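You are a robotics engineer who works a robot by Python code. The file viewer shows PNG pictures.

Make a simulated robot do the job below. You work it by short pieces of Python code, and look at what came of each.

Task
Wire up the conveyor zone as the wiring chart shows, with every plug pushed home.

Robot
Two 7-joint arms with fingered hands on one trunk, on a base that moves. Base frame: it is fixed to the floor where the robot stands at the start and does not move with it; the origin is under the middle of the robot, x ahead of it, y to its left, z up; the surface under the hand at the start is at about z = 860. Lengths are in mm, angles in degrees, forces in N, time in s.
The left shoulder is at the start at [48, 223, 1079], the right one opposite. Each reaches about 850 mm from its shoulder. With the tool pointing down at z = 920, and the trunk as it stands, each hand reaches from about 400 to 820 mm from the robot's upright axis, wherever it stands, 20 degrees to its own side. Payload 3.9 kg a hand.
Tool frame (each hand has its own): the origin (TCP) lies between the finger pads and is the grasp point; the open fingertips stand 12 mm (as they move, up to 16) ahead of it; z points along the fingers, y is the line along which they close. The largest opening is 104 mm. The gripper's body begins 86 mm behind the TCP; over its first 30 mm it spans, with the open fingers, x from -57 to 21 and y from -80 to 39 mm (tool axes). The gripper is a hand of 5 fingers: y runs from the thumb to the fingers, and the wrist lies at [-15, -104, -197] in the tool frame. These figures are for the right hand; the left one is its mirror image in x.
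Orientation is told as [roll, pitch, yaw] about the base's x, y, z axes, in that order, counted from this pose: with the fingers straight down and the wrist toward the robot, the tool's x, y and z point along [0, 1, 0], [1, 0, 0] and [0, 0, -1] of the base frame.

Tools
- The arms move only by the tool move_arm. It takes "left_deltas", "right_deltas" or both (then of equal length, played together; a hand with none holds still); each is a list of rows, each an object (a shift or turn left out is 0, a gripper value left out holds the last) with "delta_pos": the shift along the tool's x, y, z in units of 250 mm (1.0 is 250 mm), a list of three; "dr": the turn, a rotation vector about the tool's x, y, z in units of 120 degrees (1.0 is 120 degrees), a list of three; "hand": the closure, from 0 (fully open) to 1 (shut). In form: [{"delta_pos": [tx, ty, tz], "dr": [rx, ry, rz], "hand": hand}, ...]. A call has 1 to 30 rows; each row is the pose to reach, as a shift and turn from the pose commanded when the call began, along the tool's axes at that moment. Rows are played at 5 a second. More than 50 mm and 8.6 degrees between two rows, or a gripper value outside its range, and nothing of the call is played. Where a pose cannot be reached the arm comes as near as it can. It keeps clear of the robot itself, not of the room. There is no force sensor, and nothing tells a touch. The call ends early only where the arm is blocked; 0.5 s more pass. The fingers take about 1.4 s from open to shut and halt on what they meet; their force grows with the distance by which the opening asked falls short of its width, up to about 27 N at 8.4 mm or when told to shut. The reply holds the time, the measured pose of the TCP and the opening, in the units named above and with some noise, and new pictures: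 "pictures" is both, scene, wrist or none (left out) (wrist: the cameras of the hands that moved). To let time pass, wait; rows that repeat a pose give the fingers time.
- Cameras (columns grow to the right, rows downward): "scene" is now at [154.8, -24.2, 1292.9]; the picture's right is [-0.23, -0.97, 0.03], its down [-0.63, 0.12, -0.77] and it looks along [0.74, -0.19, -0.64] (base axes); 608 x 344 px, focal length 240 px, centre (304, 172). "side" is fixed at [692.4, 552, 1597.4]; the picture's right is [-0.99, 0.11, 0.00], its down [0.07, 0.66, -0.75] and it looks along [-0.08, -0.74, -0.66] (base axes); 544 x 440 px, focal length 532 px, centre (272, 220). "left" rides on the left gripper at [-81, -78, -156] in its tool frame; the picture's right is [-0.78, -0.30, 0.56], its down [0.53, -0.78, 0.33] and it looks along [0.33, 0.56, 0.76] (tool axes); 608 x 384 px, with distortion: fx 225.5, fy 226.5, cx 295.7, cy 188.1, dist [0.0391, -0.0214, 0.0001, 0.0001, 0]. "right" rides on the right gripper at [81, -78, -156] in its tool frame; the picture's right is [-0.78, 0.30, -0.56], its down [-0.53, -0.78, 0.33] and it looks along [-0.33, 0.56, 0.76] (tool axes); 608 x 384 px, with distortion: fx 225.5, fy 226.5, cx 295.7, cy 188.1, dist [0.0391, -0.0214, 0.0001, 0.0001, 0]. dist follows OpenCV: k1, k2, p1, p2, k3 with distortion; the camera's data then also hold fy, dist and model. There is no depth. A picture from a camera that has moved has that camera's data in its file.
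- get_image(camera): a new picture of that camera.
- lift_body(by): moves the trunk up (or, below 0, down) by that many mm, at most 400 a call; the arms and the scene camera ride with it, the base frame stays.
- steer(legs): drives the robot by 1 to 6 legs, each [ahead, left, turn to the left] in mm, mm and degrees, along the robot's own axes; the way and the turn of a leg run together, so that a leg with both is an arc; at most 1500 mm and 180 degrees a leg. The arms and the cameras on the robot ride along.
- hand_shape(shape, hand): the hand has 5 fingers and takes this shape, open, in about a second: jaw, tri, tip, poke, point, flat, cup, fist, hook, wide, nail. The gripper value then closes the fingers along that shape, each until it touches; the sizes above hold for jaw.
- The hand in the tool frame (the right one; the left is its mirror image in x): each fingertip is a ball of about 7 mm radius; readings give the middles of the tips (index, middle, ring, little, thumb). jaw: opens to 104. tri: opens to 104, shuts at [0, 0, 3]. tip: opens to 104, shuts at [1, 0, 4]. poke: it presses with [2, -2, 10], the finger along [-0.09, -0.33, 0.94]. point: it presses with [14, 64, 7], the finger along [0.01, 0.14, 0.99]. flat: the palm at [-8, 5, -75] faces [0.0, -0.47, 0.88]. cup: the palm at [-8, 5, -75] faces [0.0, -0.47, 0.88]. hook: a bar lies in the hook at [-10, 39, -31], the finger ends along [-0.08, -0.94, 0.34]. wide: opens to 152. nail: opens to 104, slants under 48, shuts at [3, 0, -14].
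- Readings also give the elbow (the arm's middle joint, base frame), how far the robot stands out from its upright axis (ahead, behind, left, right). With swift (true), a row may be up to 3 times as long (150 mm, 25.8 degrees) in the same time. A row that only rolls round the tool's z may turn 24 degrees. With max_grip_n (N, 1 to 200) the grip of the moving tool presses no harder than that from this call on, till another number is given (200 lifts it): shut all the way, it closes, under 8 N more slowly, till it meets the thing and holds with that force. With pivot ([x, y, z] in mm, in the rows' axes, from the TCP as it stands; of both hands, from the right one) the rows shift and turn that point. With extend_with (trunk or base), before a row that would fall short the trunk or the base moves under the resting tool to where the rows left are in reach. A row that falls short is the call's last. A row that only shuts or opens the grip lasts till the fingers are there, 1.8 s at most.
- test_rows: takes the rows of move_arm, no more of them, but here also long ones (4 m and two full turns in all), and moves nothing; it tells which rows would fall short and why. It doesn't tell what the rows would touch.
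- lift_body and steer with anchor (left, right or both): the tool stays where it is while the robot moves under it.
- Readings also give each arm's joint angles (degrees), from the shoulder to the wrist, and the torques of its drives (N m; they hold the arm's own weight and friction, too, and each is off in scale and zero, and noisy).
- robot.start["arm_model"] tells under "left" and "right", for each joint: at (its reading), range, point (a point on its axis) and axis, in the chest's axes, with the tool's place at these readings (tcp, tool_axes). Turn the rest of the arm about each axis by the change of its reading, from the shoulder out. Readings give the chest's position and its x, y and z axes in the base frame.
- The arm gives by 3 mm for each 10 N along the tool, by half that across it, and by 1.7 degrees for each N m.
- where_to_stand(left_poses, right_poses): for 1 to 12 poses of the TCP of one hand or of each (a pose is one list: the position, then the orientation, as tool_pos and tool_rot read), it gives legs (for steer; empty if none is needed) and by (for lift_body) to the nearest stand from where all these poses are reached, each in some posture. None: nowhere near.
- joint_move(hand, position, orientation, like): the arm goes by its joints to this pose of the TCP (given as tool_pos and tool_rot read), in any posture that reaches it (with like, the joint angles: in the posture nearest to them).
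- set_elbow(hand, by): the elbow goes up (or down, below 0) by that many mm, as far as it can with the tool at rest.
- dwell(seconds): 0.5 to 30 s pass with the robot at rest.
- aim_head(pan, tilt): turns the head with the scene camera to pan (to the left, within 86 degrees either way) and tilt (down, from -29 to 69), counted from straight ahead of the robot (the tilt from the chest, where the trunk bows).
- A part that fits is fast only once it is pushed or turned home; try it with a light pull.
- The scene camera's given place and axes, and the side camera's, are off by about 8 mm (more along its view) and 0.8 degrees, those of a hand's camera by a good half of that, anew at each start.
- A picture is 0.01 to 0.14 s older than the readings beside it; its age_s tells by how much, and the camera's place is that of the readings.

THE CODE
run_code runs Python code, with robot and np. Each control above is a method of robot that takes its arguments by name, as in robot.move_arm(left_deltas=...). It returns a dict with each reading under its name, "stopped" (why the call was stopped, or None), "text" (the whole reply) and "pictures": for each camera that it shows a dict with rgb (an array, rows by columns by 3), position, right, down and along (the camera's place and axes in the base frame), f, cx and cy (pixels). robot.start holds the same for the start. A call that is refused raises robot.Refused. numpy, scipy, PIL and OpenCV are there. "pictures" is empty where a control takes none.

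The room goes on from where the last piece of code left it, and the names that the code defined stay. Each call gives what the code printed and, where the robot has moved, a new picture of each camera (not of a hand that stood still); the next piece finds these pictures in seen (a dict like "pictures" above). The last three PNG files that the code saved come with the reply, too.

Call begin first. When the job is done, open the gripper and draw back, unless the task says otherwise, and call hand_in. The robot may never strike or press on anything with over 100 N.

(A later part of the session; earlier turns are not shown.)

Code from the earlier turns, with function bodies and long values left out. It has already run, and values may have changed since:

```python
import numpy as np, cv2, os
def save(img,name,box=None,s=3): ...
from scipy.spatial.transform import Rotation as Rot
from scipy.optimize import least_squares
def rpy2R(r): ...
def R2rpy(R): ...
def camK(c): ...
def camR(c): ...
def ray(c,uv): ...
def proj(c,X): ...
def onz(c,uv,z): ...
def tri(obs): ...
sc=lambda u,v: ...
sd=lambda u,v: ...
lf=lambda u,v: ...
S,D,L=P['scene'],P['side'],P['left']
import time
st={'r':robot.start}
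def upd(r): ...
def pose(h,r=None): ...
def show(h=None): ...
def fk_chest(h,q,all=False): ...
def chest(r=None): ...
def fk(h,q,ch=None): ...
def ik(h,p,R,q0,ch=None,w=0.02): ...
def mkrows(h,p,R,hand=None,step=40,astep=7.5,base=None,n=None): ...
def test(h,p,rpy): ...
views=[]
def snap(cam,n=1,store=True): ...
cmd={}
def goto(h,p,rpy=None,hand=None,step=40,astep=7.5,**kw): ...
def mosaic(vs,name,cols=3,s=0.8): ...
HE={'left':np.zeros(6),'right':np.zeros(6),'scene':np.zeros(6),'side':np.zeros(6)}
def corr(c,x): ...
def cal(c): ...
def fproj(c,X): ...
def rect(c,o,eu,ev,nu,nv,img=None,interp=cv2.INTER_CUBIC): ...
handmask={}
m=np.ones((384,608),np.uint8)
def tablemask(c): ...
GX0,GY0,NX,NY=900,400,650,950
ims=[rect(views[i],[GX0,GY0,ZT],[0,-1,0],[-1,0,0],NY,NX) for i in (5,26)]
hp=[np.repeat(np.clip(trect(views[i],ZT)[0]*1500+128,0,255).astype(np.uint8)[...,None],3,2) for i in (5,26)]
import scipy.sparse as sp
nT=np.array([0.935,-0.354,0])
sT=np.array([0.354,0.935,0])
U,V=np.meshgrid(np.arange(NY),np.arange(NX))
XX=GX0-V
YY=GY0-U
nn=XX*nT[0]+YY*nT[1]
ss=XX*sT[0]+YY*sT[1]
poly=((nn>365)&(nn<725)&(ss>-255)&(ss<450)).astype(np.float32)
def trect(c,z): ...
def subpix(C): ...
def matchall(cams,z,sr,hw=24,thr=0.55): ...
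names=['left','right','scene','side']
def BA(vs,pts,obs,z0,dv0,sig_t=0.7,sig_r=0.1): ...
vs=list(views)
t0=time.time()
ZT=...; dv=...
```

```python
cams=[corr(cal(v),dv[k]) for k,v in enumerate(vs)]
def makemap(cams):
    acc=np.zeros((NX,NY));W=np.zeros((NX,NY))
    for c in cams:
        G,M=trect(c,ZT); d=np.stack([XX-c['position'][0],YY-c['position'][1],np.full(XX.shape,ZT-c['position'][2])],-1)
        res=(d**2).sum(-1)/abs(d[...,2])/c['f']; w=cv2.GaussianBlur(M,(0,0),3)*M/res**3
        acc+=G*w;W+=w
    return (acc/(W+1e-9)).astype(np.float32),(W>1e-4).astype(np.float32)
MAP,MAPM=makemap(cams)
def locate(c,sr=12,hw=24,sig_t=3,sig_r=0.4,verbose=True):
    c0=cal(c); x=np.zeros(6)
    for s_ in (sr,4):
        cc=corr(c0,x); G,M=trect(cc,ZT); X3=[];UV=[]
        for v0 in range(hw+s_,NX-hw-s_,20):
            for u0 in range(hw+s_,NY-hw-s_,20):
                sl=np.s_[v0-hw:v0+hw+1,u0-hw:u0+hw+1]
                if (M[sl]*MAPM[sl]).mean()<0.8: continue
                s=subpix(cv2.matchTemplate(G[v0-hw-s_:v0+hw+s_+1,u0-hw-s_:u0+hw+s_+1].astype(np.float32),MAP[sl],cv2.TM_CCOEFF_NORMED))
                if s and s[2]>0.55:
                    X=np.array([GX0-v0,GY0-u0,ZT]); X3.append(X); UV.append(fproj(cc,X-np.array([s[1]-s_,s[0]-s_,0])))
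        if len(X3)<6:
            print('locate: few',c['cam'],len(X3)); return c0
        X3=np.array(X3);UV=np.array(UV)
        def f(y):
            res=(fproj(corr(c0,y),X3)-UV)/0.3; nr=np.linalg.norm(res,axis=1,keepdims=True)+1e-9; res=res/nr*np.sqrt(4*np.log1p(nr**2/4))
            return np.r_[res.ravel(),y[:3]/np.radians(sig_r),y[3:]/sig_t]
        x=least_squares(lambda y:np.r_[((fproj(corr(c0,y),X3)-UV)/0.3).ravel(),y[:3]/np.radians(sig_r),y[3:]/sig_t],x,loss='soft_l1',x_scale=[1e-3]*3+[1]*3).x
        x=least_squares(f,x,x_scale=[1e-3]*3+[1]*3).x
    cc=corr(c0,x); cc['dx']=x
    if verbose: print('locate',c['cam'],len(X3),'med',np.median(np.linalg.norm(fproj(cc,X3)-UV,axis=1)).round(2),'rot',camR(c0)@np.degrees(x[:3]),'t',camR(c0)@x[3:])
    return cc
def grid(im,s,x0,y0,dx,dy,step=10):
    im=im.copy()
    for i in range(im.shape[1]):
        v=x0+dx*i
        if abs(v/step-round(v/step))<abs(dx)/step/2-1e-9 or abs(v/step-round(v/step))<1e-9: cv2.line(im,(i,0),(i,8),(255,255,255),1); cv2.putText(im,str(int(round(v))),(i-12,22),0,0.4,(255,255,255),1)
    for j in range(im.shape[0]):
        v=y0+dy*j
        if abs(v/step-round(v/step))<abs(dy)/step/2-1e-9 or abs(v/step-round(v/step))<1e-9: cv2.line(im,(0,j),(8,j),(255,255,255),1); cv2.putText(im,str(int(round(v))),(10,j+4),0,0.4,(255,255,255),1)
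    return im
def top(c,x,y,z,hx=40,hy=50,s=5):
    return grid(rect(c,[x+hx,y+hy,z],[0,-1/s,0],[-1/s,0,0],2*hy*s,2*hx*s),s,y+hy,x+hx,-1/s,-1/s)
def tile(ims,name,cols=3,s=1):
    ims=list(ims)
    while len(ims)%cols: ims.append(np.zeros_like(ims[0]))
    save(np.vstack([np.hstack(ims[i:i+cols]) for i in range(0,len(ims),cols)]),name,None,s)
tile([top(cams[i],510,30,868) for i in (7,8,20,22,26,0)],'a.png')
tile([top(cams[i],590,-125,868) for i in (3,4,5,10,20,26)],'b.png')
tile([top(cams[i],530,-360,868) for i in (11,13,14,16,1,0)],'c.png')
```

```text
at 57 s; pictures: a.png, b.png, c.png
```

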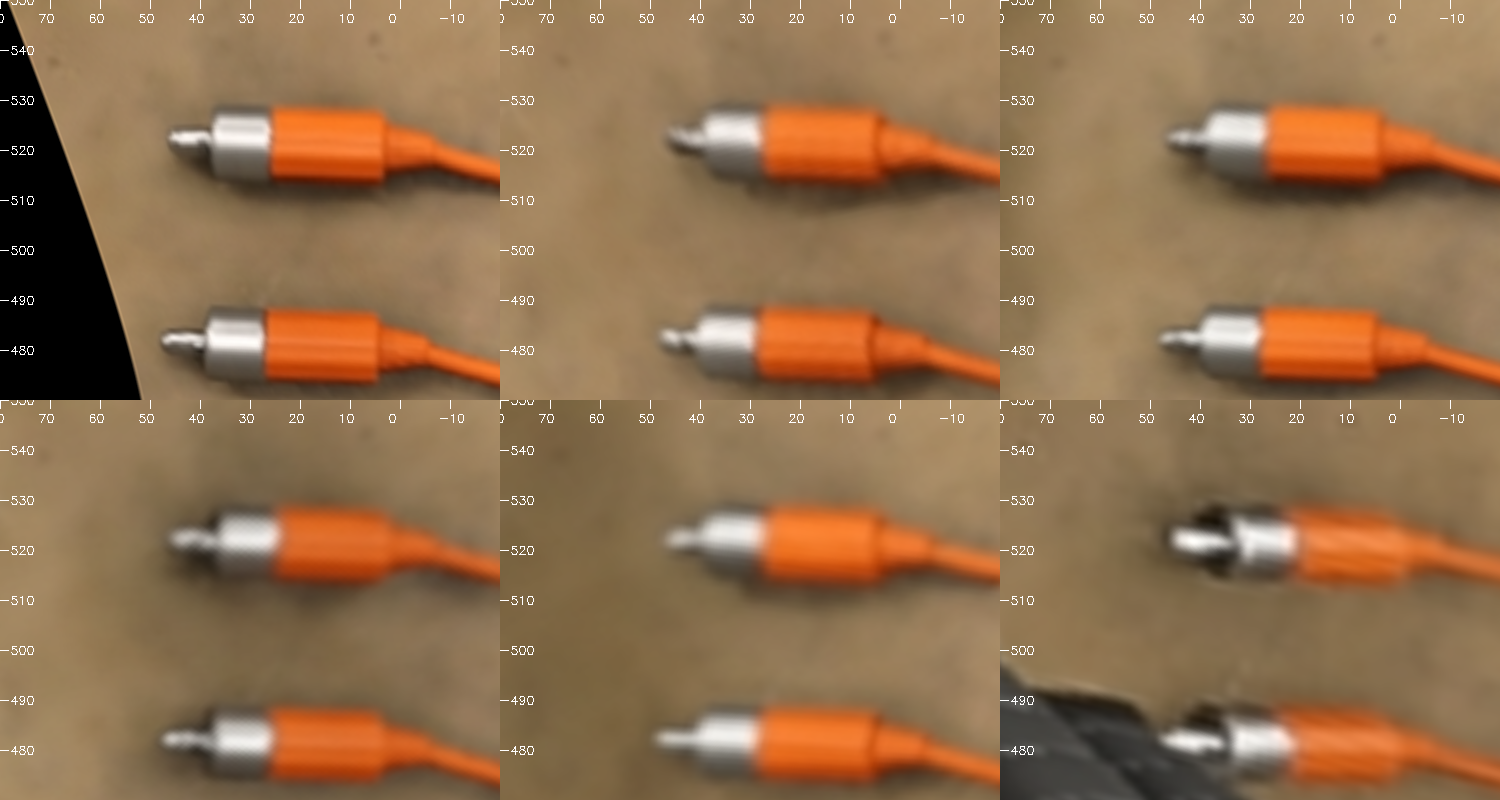

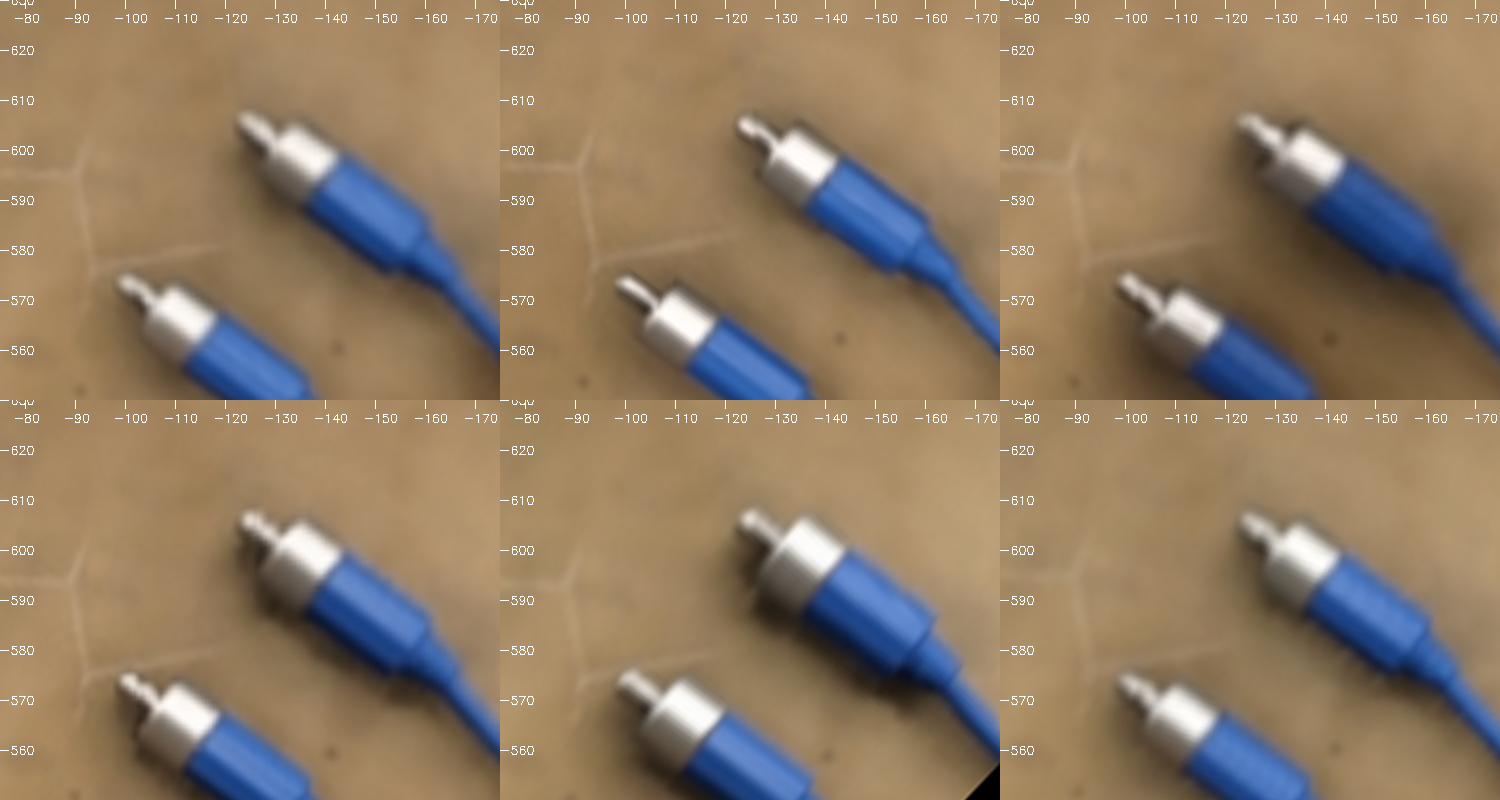

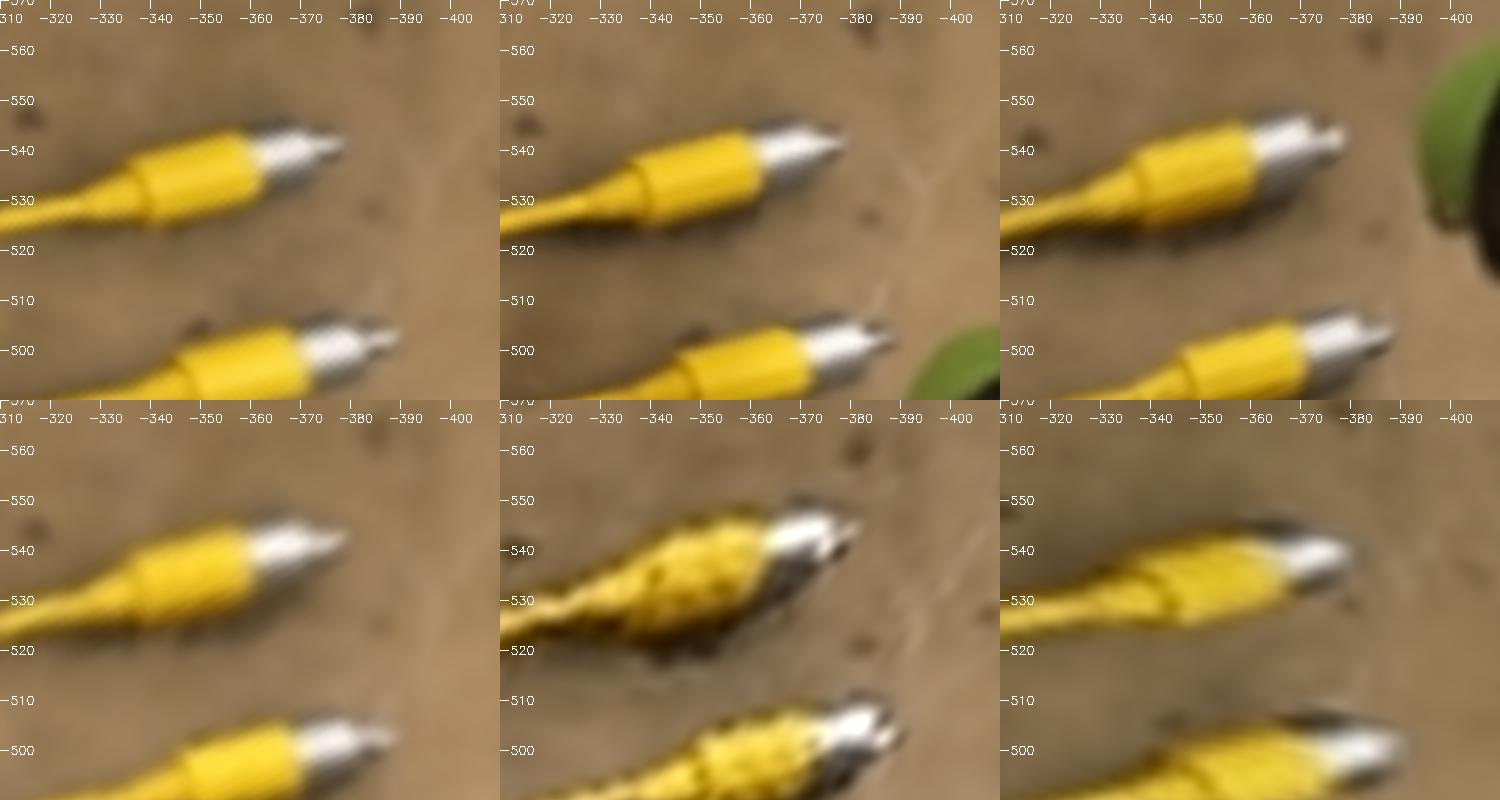

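```python
def face(c,P,n=nT,hw=25,hh=20,s=6):
    n=np.array(n,float); e=np.array([n[1],-n[0],0]) # to the right as seen from the front
    return grid(rect(c,np.array(P)-e*hw+[0,0,hh],e/s,[0,0,-1/s],2*hw*s,2*hh*s),s,-hw,hh,1/s,-1/s)
# dark-hole centroid near a predicted place
def hole(c,P,n=nT,R=5):
    n=np.array(n,float); e=np.array([n[1],-n[0],0]); s=6; h=14
    g=cv2.cvtColor(rect(c,np.array(P)-e*h+[0,0,h],e/s,[0,0,-1/s],2*h*s+1,2*h*s+1),cv2.COLOR_RGB2GRAY).astype(np.float32)
    d=cv2.GaussianBlur(g,(0,0),1.3*s)-cv2.GaussianBlur(g,(0,0),2.6*s); a=(h-R)*s
    q=subpix(-d[a:-a,a:-a])
    if q is None: return None
    return fproj(c,np.array(P)+e*(q[0]/s-R)-np.array([0,0,q[1]/s-R]))
def triS(o):
    X=tri(o)[0]; s=least_squares(lambda X:np.concatenate([fproj(c,X)-uv for c,uv in o]),X,loss='soft_l1',f_scale=0.3)
    return s.x,np.linalg.norm(s.fun.reshape(-1,2),axis=1)
Sc,Dc,Lc=cal(dict(S,cam='scene')),cal(dict(D,cam='side')),cal(dict(L,cam='left'))
g0={'s1':[(Sc,sc(396,525)),(Dc,sd(443,728)),(Lc,lf(441,387))],'s5':[(Sc,sc(611,550)),(Lc,lf(778,247))],
'dr':[(Sc,sc(138,497)),(Dc,sd(308,981)),(Lc,lf(166,501))],'pe':[(Sc,sc(819,573)),(Dc,sd(583,457)),(Lc,lf(1218,73))],'sl':[(Sc,sc(1026,596)),(Dc,sd(633,361))]}
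SK={k:tri(o)[0] for k,o in g0.items()}
for i in (2,3,4): SK['s%d'%i]=SK['s1']+(SK['s5']-SK['s1'])*(i-1)/4
print(SK)
use={'s1':[2,3,5,7,8,17,19,20,22,25,26,28,1],'s2':[2,3,5,7,8,17,19,20,22,25,26,28,1],'s3':[2,3,4,5,7,8,10,17,19,20,22,25,26,1],'s4':[2,3,4,5,7,8,10,13,20,22,26,1],'s5':[2,3,4,5,8,10,13,14,20,22,26,1],
'dr':[8,17,19,23,25,26,28,1,0],'pe':[4,5,10,11,13,1,0],'sl':[11,13,1,0]}
for k in use:
    for it in range(2):
        o=[(cams[i],hole(cams[i],SK[k])) for i in use[k]]; o=[x for x in o if x[1] is not None]
        SK[k],e=triS(o)
    print(k,SK[k],e)
tile([face(cams[i],SK[k]) for k,i in [('s2',5),('s2',19),('s3',4),('s3',26),('s5',13),('s5',4),('dr',23),('dr',19),('dr',1),('pe',11),('pe',13),('pe',1),('sl',11),('sl',13),('sl',1)]],'a.png',5)
```

```text
{'s1': array([787.36, -51.93, 909.78]), 's5': array([ 727.85, -201.82,  912.73]), 'dr': array([856.11, 133.63, 911.54]), 'pe': array([ 678.37, -343.14,  908.95]), 'sl': array([ 625.81, -476.13,  911.88]), 's2': array([772.48, -89.4 , 910.51]), 's3': array([ 757.6 , -126.87,  911.25]), 's4': array([ 742.72, -164.35,  911.99])}
s1 [786.52 -52.22 910.61] [0.07 0.16 0.4  0.06 0.1  0.03 0.19 0.09 0.03 0.04 0.12 0.11 0.24]
s2 [772.68 -89.67 910.43] [0.16 0.18 0.18 0.04 0.07 0.12 0.23 0.1  0.05 0.04 0.12 0.09 0.06]
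s3 [ 758.53 -127.06  910.56] [0.03 0.12 0.04 0.2  0.11 0.07 0.19 0.08 0.15 0.03 0.07 0.12 0.16 0.08]
s4 [ 744.48 -164.48  910.61] [0.1  0.07 0.14 0.13 0.05 0.08 0.12 0.1  0.1  0.15 0.15 0.1 ]
s5 [ 730.76 -202.08  910.32] [0.05 0.08 0.05 0.09 0.08 0.16 0.2  0.23 0.07 0.1  0.15 0.15]
dr [856.53 134.77 910.68] [0.26 0.04 0.14 0.23 0.09 0.04 0.04 0.05 0.19]
pe [ 678.05 -342.51  910.5 ] [0.17 0.02 0.07 0.11 0.07 0.07 0.32]
sl [ 627.41 -478.18  910.45] [0.1  0.1  0.11]
at 57 s; pictures: a.png
```

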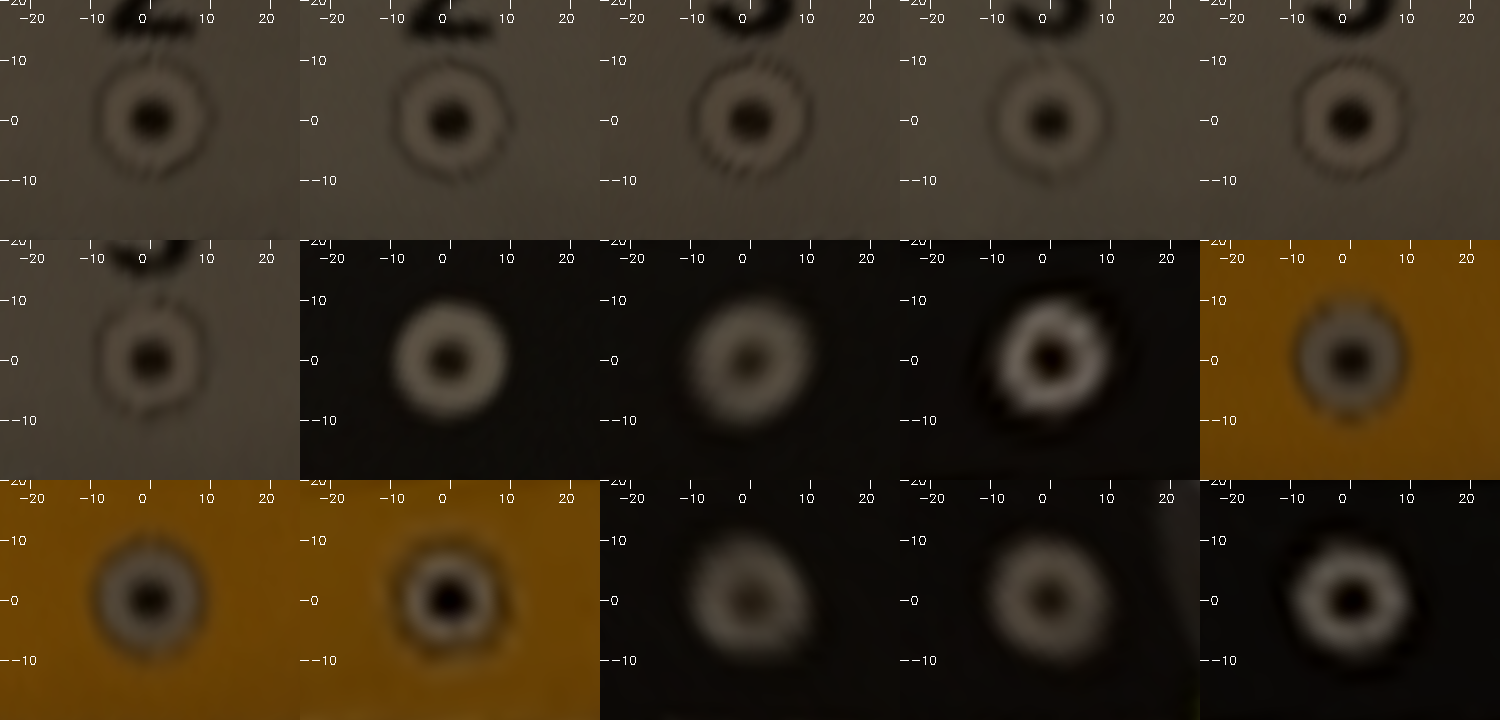

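```python
d=SK['s5']-SK['s1']; d[2]=0; d/=np.linalg.norm(d); nS=np.array([-d[1],d[0],0]); sS=-d; print(nS,np.degrees(np.arctan2(nS[1],nS[0])),{k:(round(v@nS,1),round(v@sS,1)) for k,v in SK.items()})
def topT(c,P,z,hn=50,hs=60,s=4):
    P=np.array([P[0],P[1],z]); return grid(rect(c,P+hn*nS+hs*sS,-sS/s,-nS/s,2*hs*s,2*hn*s),s,hs,hn,-1/s,-1/s)
tile([topT(cams[i],SK[k],ZT) for k,i in [('dr',23),('dr',19),('dr',1),('pe',11),('pe',13),('pe',1),('sl',11),('sl',13),('sl',1)]],'a.png')
tile([top(cams[i],490,-230,864,75,110,3) for i in (4,3,13,14,10,0)],'b.png',2)
tile([grid(rect(cams[i],[900,250,ZT],[0,-1,0],[-1,0,0],850,700),1,250,900,-1,-1,50) for i in (1,0)],'c.png',2)
```

```text
[ 0.94 -0.35  0.  ] -20.40797498598473 {'s1': (np.float64(755.4), np.float64(225.3)), 's5': (np.float64(755.4), np.float64(65.4)), 'dr': (np.float64(755.8), np.float64(425.0)), 'pe': (np.float64(754.9), np.float64(-84.6)), 'sl': (np.float64(754.8), np.float64(-229.4)), 's2': (np.float64(755.4), np.float64(185.4)), 's3': (np.float64(755.2), np.float64(145.4)), 's4': (np.float64(755.1), np.float64(105.4))}
at 57 s; pictures: a.png, b.png, c.png
```

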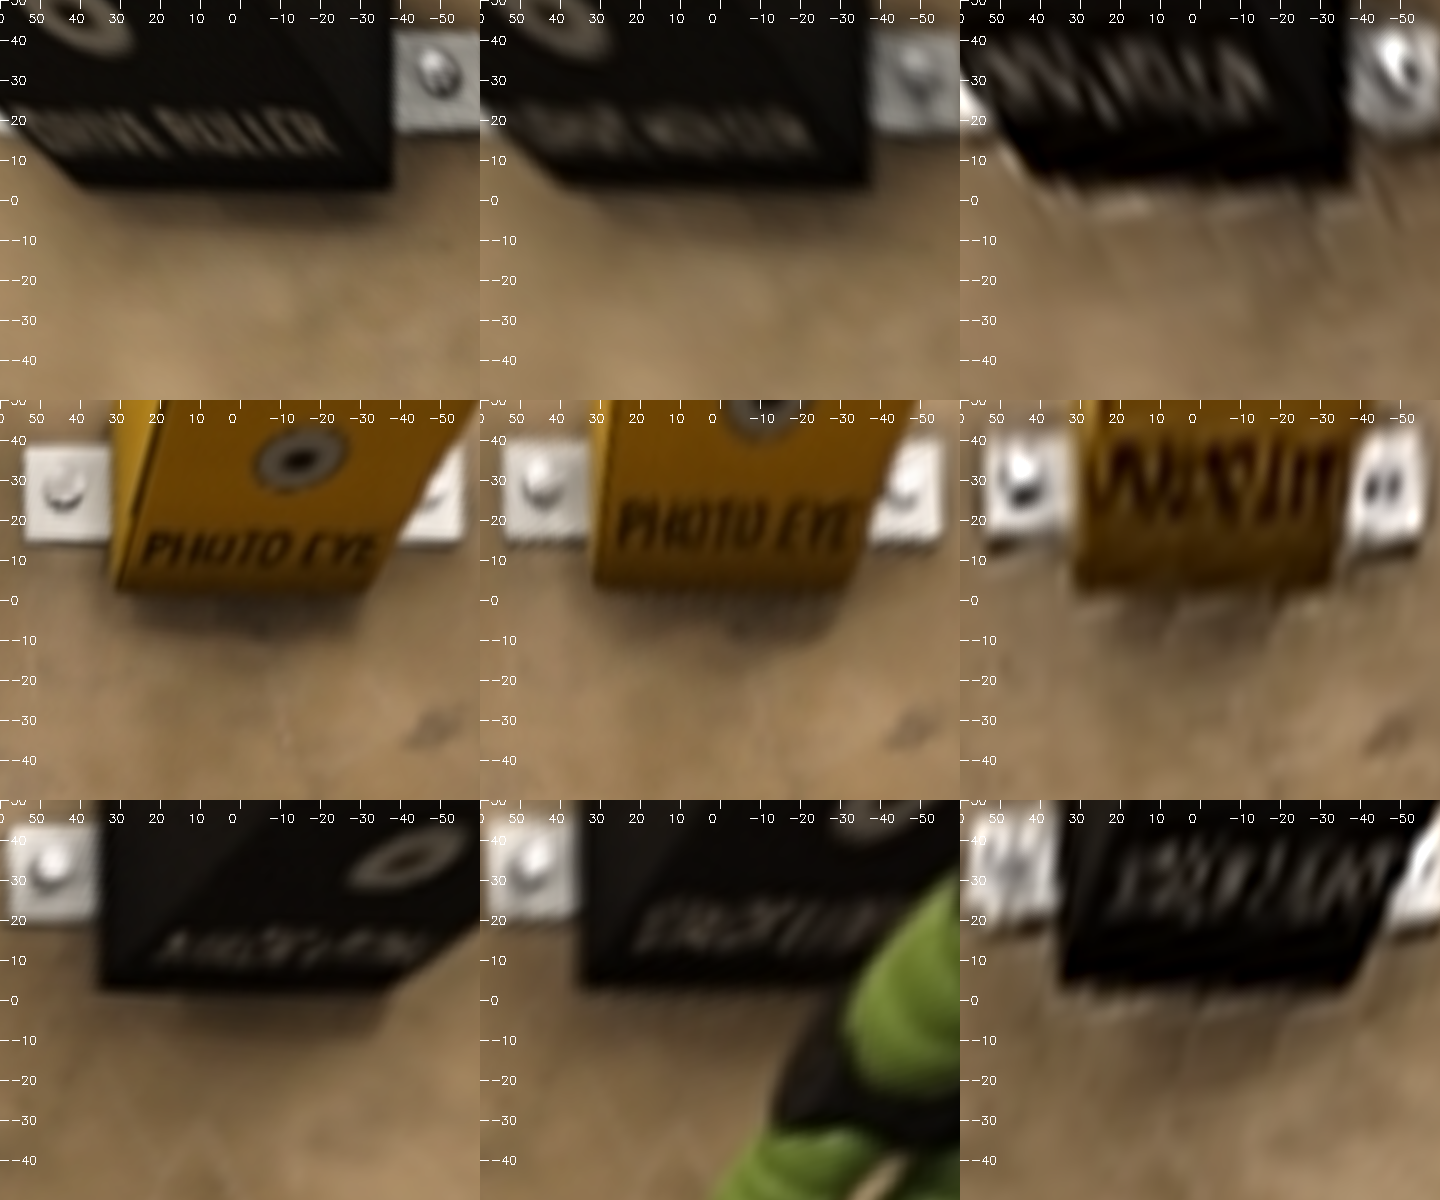

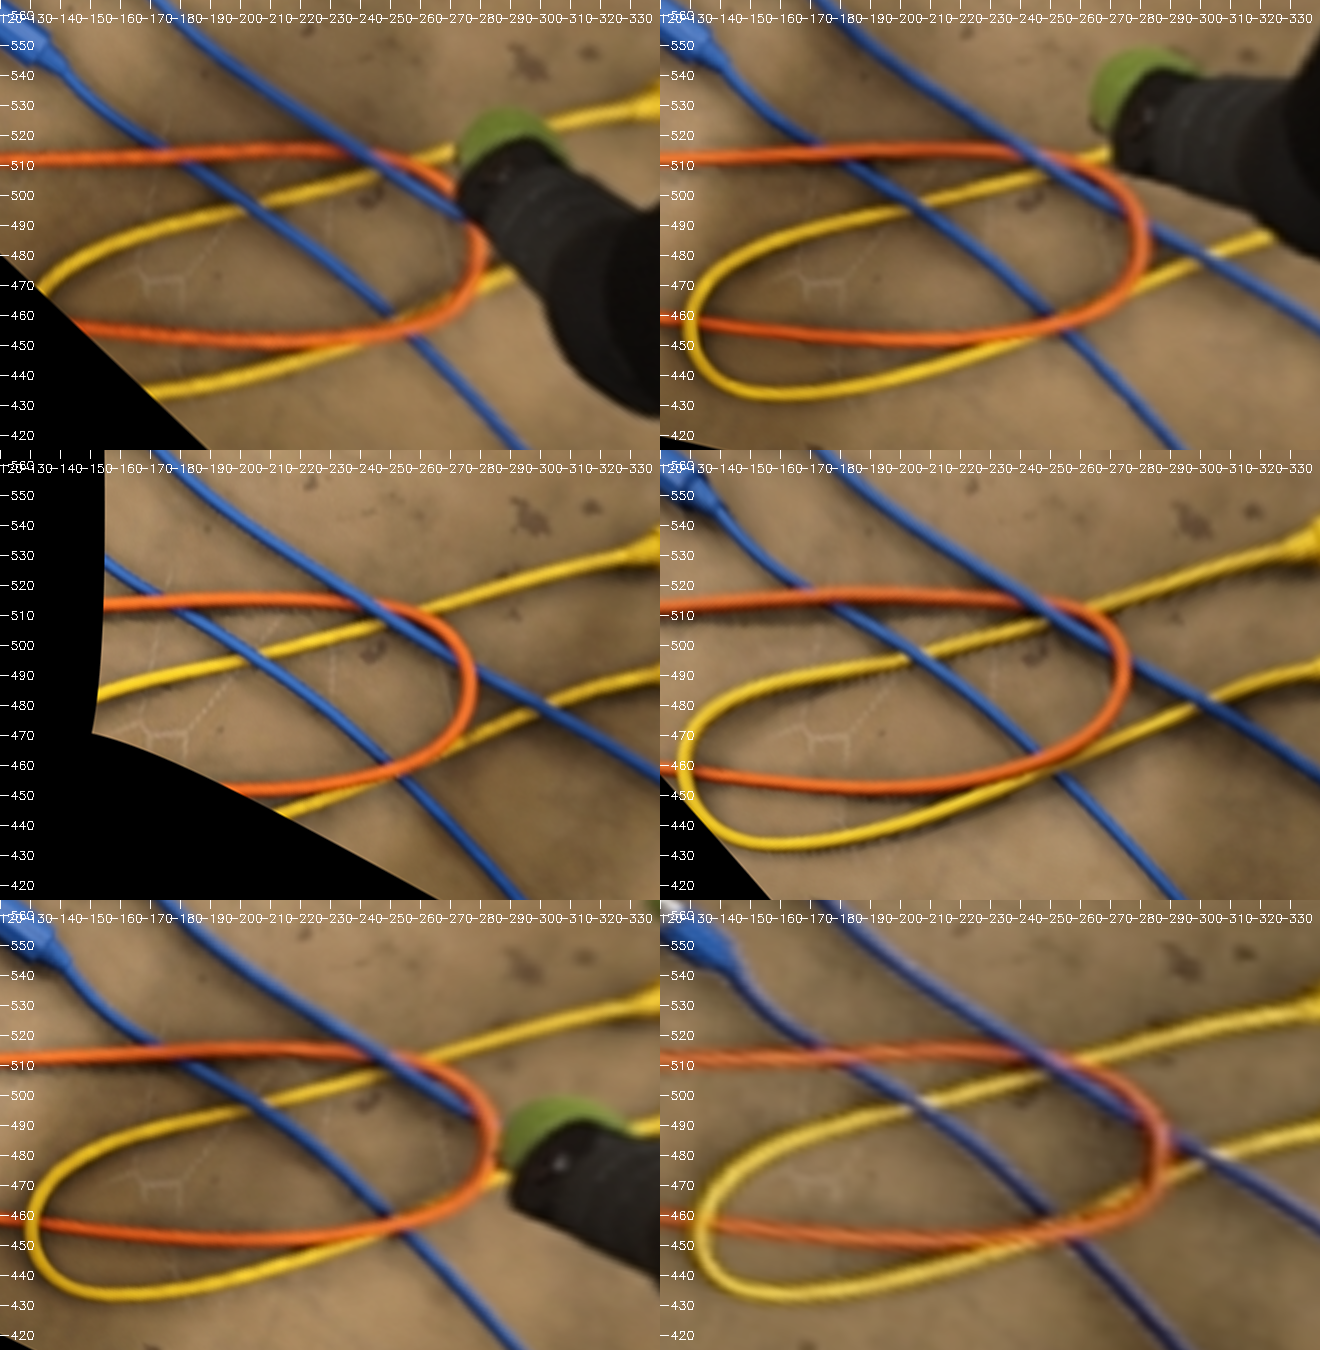

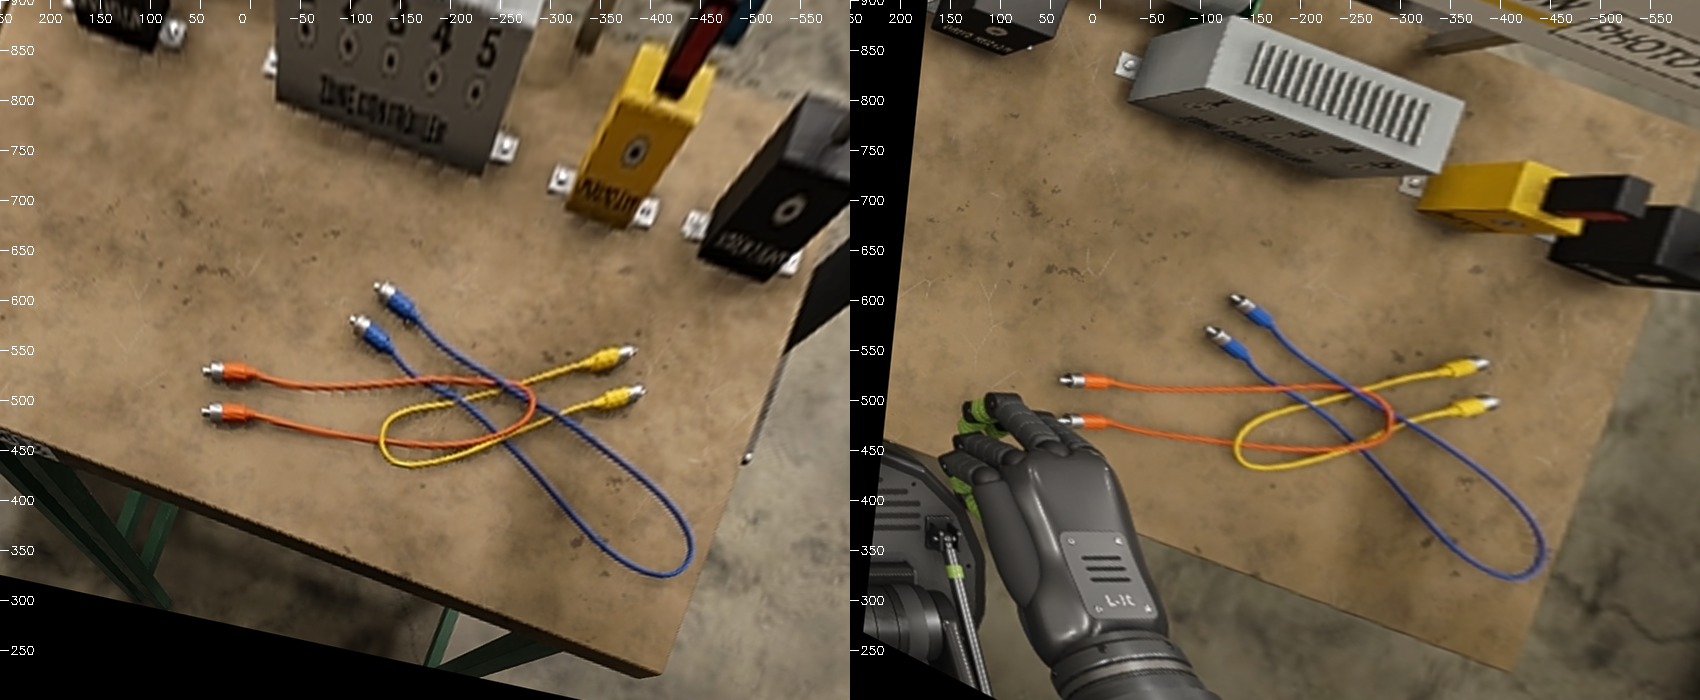

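```python
def T(n,s,z): return nS*n+sS*s+np.array([0,0,z])
def toT(p): return np.array([p@nS,p@sS,p[2]])
YS=np.degrees(np.arctan2(nS[1],nS[0]))
r=upd(robot.aim_head(pan=0,tilt=69)); a=r['pictures']['scene']; 
r=upd(robot.aim_head(pan=-20,tilt=10)); b=r['pictures']['scene']
save(a['rgb'],'a.png',None,2.5); save(b['rgb'],'b.png',None,2.5)
r=upd(robot.lift_body(by=100)); cmd.clear(); print(r['text'])
r=upd(robot.aim_head(pan=-20,tilt=40))
```

```text
clock: 62.2
left_tool_pos: [521.1, 201.5, 1198.1]
left_tool_rot: [0.1, -0.1, -0.1]
left_width: 29.5
left_shape: tri
left_fingertips: [[-8.9, 23.2, 3.4], [8.8, 22.2, 4.2], [25.1, -7.3, -55.3], [35.8, -7.9, -61.3], [-1.1, -22.9, 2.1]]
left_joint angles: [105.1, 43.9, -70.4, 97.3, -106.3, 94.7, -130.3]
left_joint torques: [13.83, -2.9, 6.83, -0.41, -0.45, -0.25, -0.05]
left_elbow: [259.7, 437.3, 1253.2]
right_tool_pos: [449.6, -329.8, 1199.3]
right_tool_rot: [0.1, 0.0, -0.3]
right_width: 30.7
right_shape: tri
right_fingertips: [[8.1, 22.8, 3.5], [-8.3, 21.8, 4.1], [-24.7, -6.8, -54.7], [-35.6, -8.5, -61.7], [-0.2, -23.0, 2.8]]
right_joint angles: [103.4, 66.7, -64.4, 107.8, -98.8, 95.0, -141.2]
right_joint torques: [10.2, -4.51, 9.74, -2.74, -0.82, -0.69, -0.11]
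right_elbow: [158.2, -518.7, 1230.1]
trunk travel left (down, up): [-306.0, 85.0]
robot x, y, heading: [1.7, 2.4, 0.0]
stands out: [580.0, 364.0, 511.0, 591.0]
chest position: [-21.0, 0.4, 1190.9]
chest axes: [[0.9996, 0.0, -0.0295], [0.0, 1.0, 0.0007], [0.0295, -0.0007, 0.9996]]
head pan, tilt: [-20.0, 10.1]
at 64 s; pictures: scene, right, left, side, a.png, b.png
```

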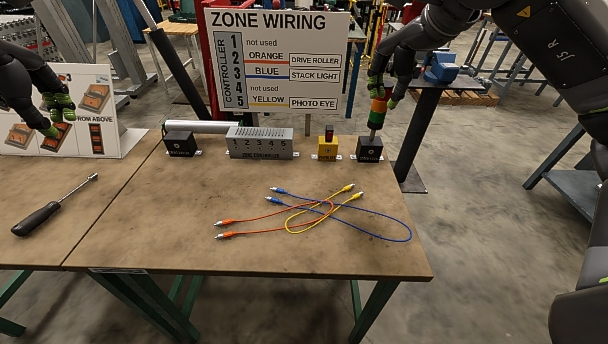

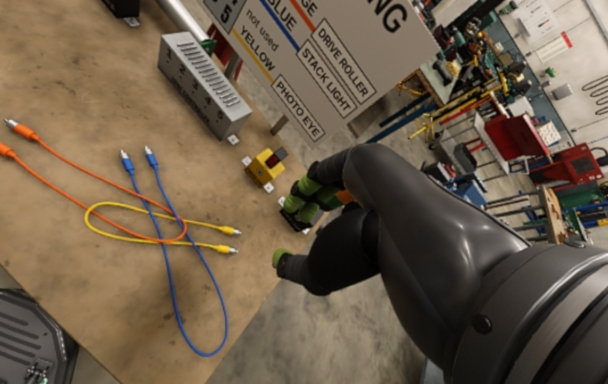

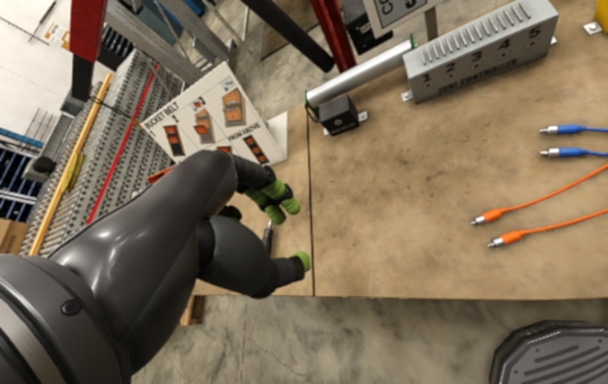

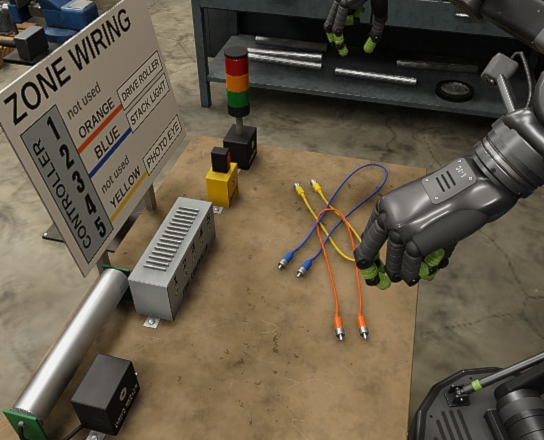

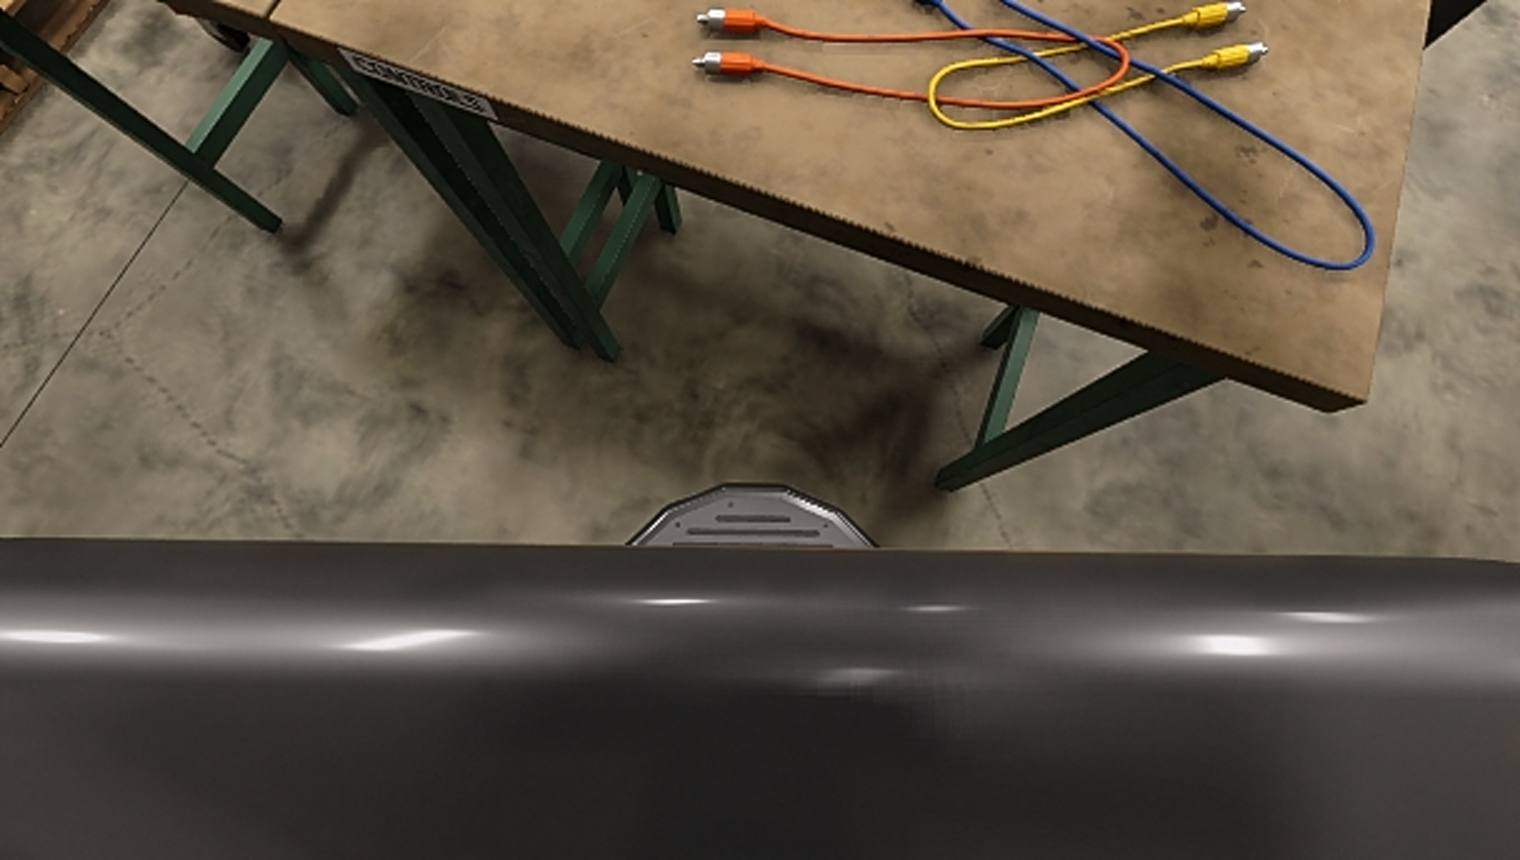

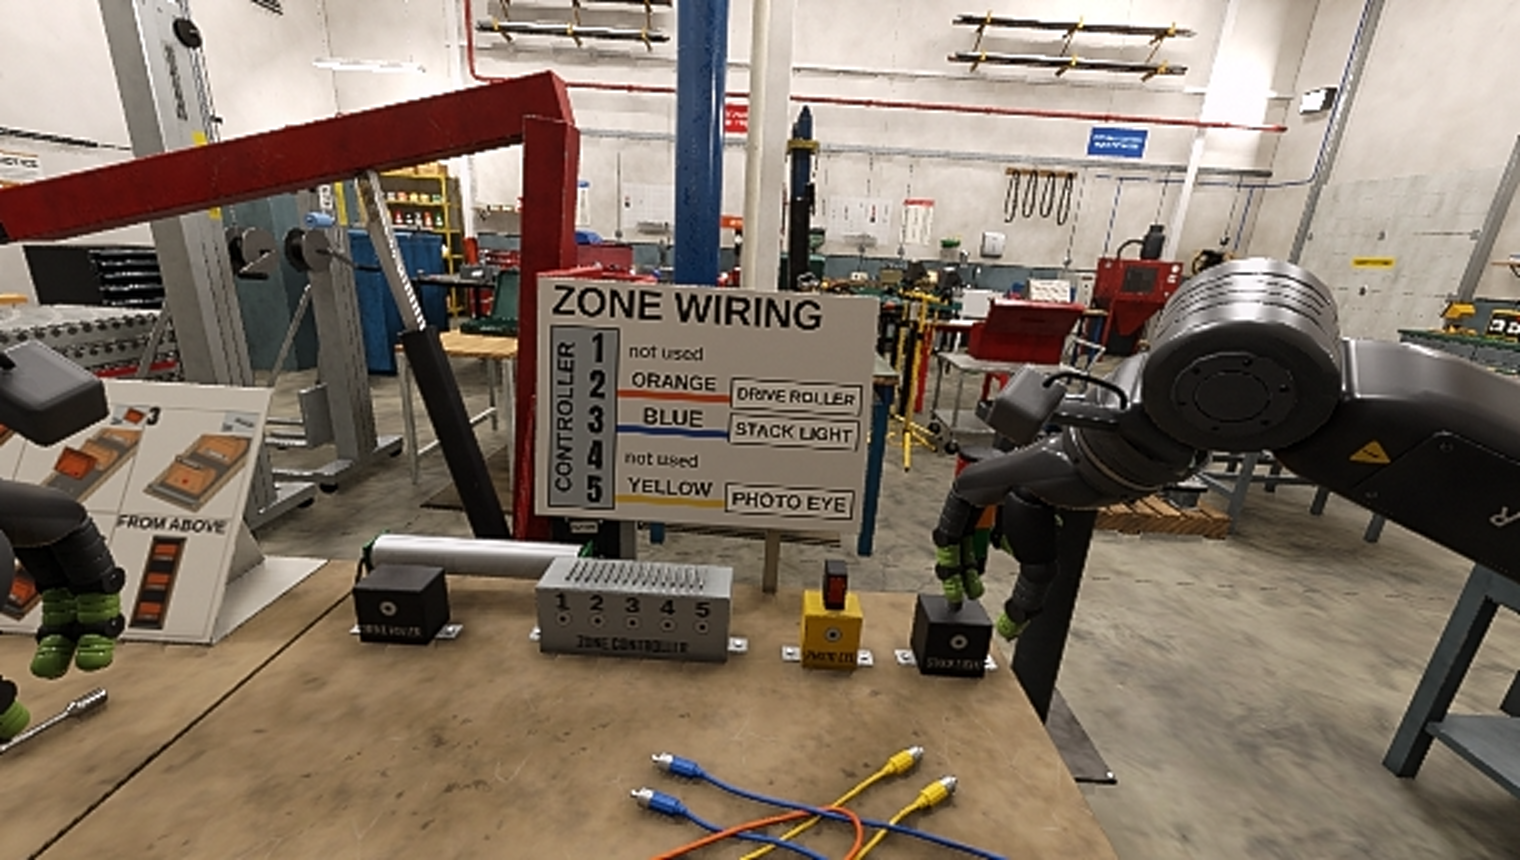

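```python
a['cam']='scene';b['cam']='scene'; A=cal(a);B=cal(b); 
s25=lambda u,v:((u+.5)/2.5-.5,(v+.5)/2.5-.5)
for nm,uv in [('legR front',(948,491)),('legR',(936,484)),('legL',(612,361)),('legL2',(578,349)),('legLL',(276,232)),('legL back',(672,233)),('legR back',(990,346))]:
    print(nm,toT(onz(A,s25(*uv),0)))
for nm,uv in [('corner',(1366,402)),('edge',(500,103)),('seam',(270,8)),('right edge',(1425,45))]: print(nm,toT(onz(A,s25(*uv),ZT)))
D0=cams[0]
for nm,o in [('chartBL',[(B,s25(535,514)),(D0,sd(212,692))]),('chartBR',[(B,s25(862,534)),(D0,sd(466,335))]),('lamp top',[(Sc,sc(1158,258)),(D0,sd(591,130))]),('PE top',[(B,s25(835,564)),(D0,sd(552,374))]),('ctl top',[(B,s25(537,586)),(D0,sd(418,715))])]:
    X,e=tri(o); print(nm,toT(X),e)
for z in (100,150,200,250,300):
    print(z,[onz(A,s25(*uv),z)[:2] for uv in [(628,545),(668,505),(725,484),(783,485),(840,508),(878,546)]], onz(D0,sd(1030,1050),z)[:2],onz(D0,sd(1110,955),z)[:2])
print(cams[0]['position'])
r=upd(robot.lift_body(by=-200)); print(r['chest position'],r['chest axes'],r['stands out'],r['trunk travel left (down, up)']); show()
```

```text
legR front [ 404.12 -279.95    0.  ]
legR [ 409.09 -252.18    0.  ]
legL [410.58 490.43   0.  ]
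legL2 [408.83 571.4    0.  ]
legLL [ 415.48 1337.59    0.  ]
legL back [745.76 491.37   0.  ]
legR back [ 746.56 -272.06    0.  ]
corner [ 354.47 -306.76  860.8 ]
edge [353.58 336.56 860.8 ]
seam [366.19 542.78 860.8 ]
right edge [ 666.93 -308.86  860.8 ]
chartBL [870.17 294.33 983.81] [array([ 0.1, -0.1]), array([0.1, 0.2])]
chartBR [ 869.16 -127.82  982.46] [array([-0.1,  0.1]), array([-0.1, -0.2])]
lamp top [ 785.9  -235.83 1127.57] [array([-0.5,  0.6]), array([ 0. , -0.8])]
PE top [776.94 -82.25 988.77] [array([-0.1,  0.2]), array([-0.1, -0.3])]
ctl top [756.83 252.53 950.37] [array([-0.1,  0.2]), array([-0.1, -0.3])]
100 [array([156.73, 234.83]), array([232.52, 163.8 ]), array([274.31,  56.63]), array([274.05, -54.63]), array([ 231.63, -163.35]), array([ 161.54, -233.53])] [ 191.24 -187.87] [  52.92 -301.19]
150 [array([154.61, 224.34]), array([227.07, 156.41]), array([267.04,  53.93]), array([266.79, -52.47]), array([ 226.23, -156.43]), array([ 159.21, -223.54])] [ 207.96 -163.08] [  74.28 -272.6 ]
200 [array([152.48, 213.84]), array([221.63, 149.02]), array([259.77,  51.22]), array([259.53, -50.3 ]), array([ 220.83, -149.51]), array([ 156.87, -213.55])] [ 224.69 -138.29] [  95.63 -244.02]
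250 [array([150.35, 203.34]), array([216.19, 141.63]), array([252.5 ,  48.52]), array([252.27, -48.14]), array([ 215.42, -142.59]), array([ 154.53, -203.56])] [ 241.41 -113.49] [ 116.98 -215.43]
300 [array([148.22, 192.84]), array([210.74, 134.24]), array([245.23,  45.82]), array([245.01, -45.97]), array([ 210.02, -135.67]), array([ 152.19, -193.57])] [258.13 -88.7 ] [ 138.34 -186.84]
[ 690.8   552.79 1593.68]
[54.1, 0.2, 979.9] [[0.9588, 0.0001, -0.2842], [0.0, 1.0, 0.0006], [0.2842, -0.0006, 0.9588]] [578.0, 444.0, 525.0, 599.0] [-106.0, 285.0]
left [517.2, 202.3, 1001.6] [0.1, -0.1, -0.2] w 29.5 q [116.6, 46.3, -57.1, 110.1, -103.6, 107.5, -123.9] elb [322.4, 448.3, 1022.5]
right [450.0, -329.7, 1000.6] [0.2, -0.2, -0.3] w 30.7 q [103.3, 67.0, -35.5, 117.7, -96.0, 111.1, -137.3] elb [230.4, -519.8, 978.5]
at 67 s; pictures: scene, right, left, side
```

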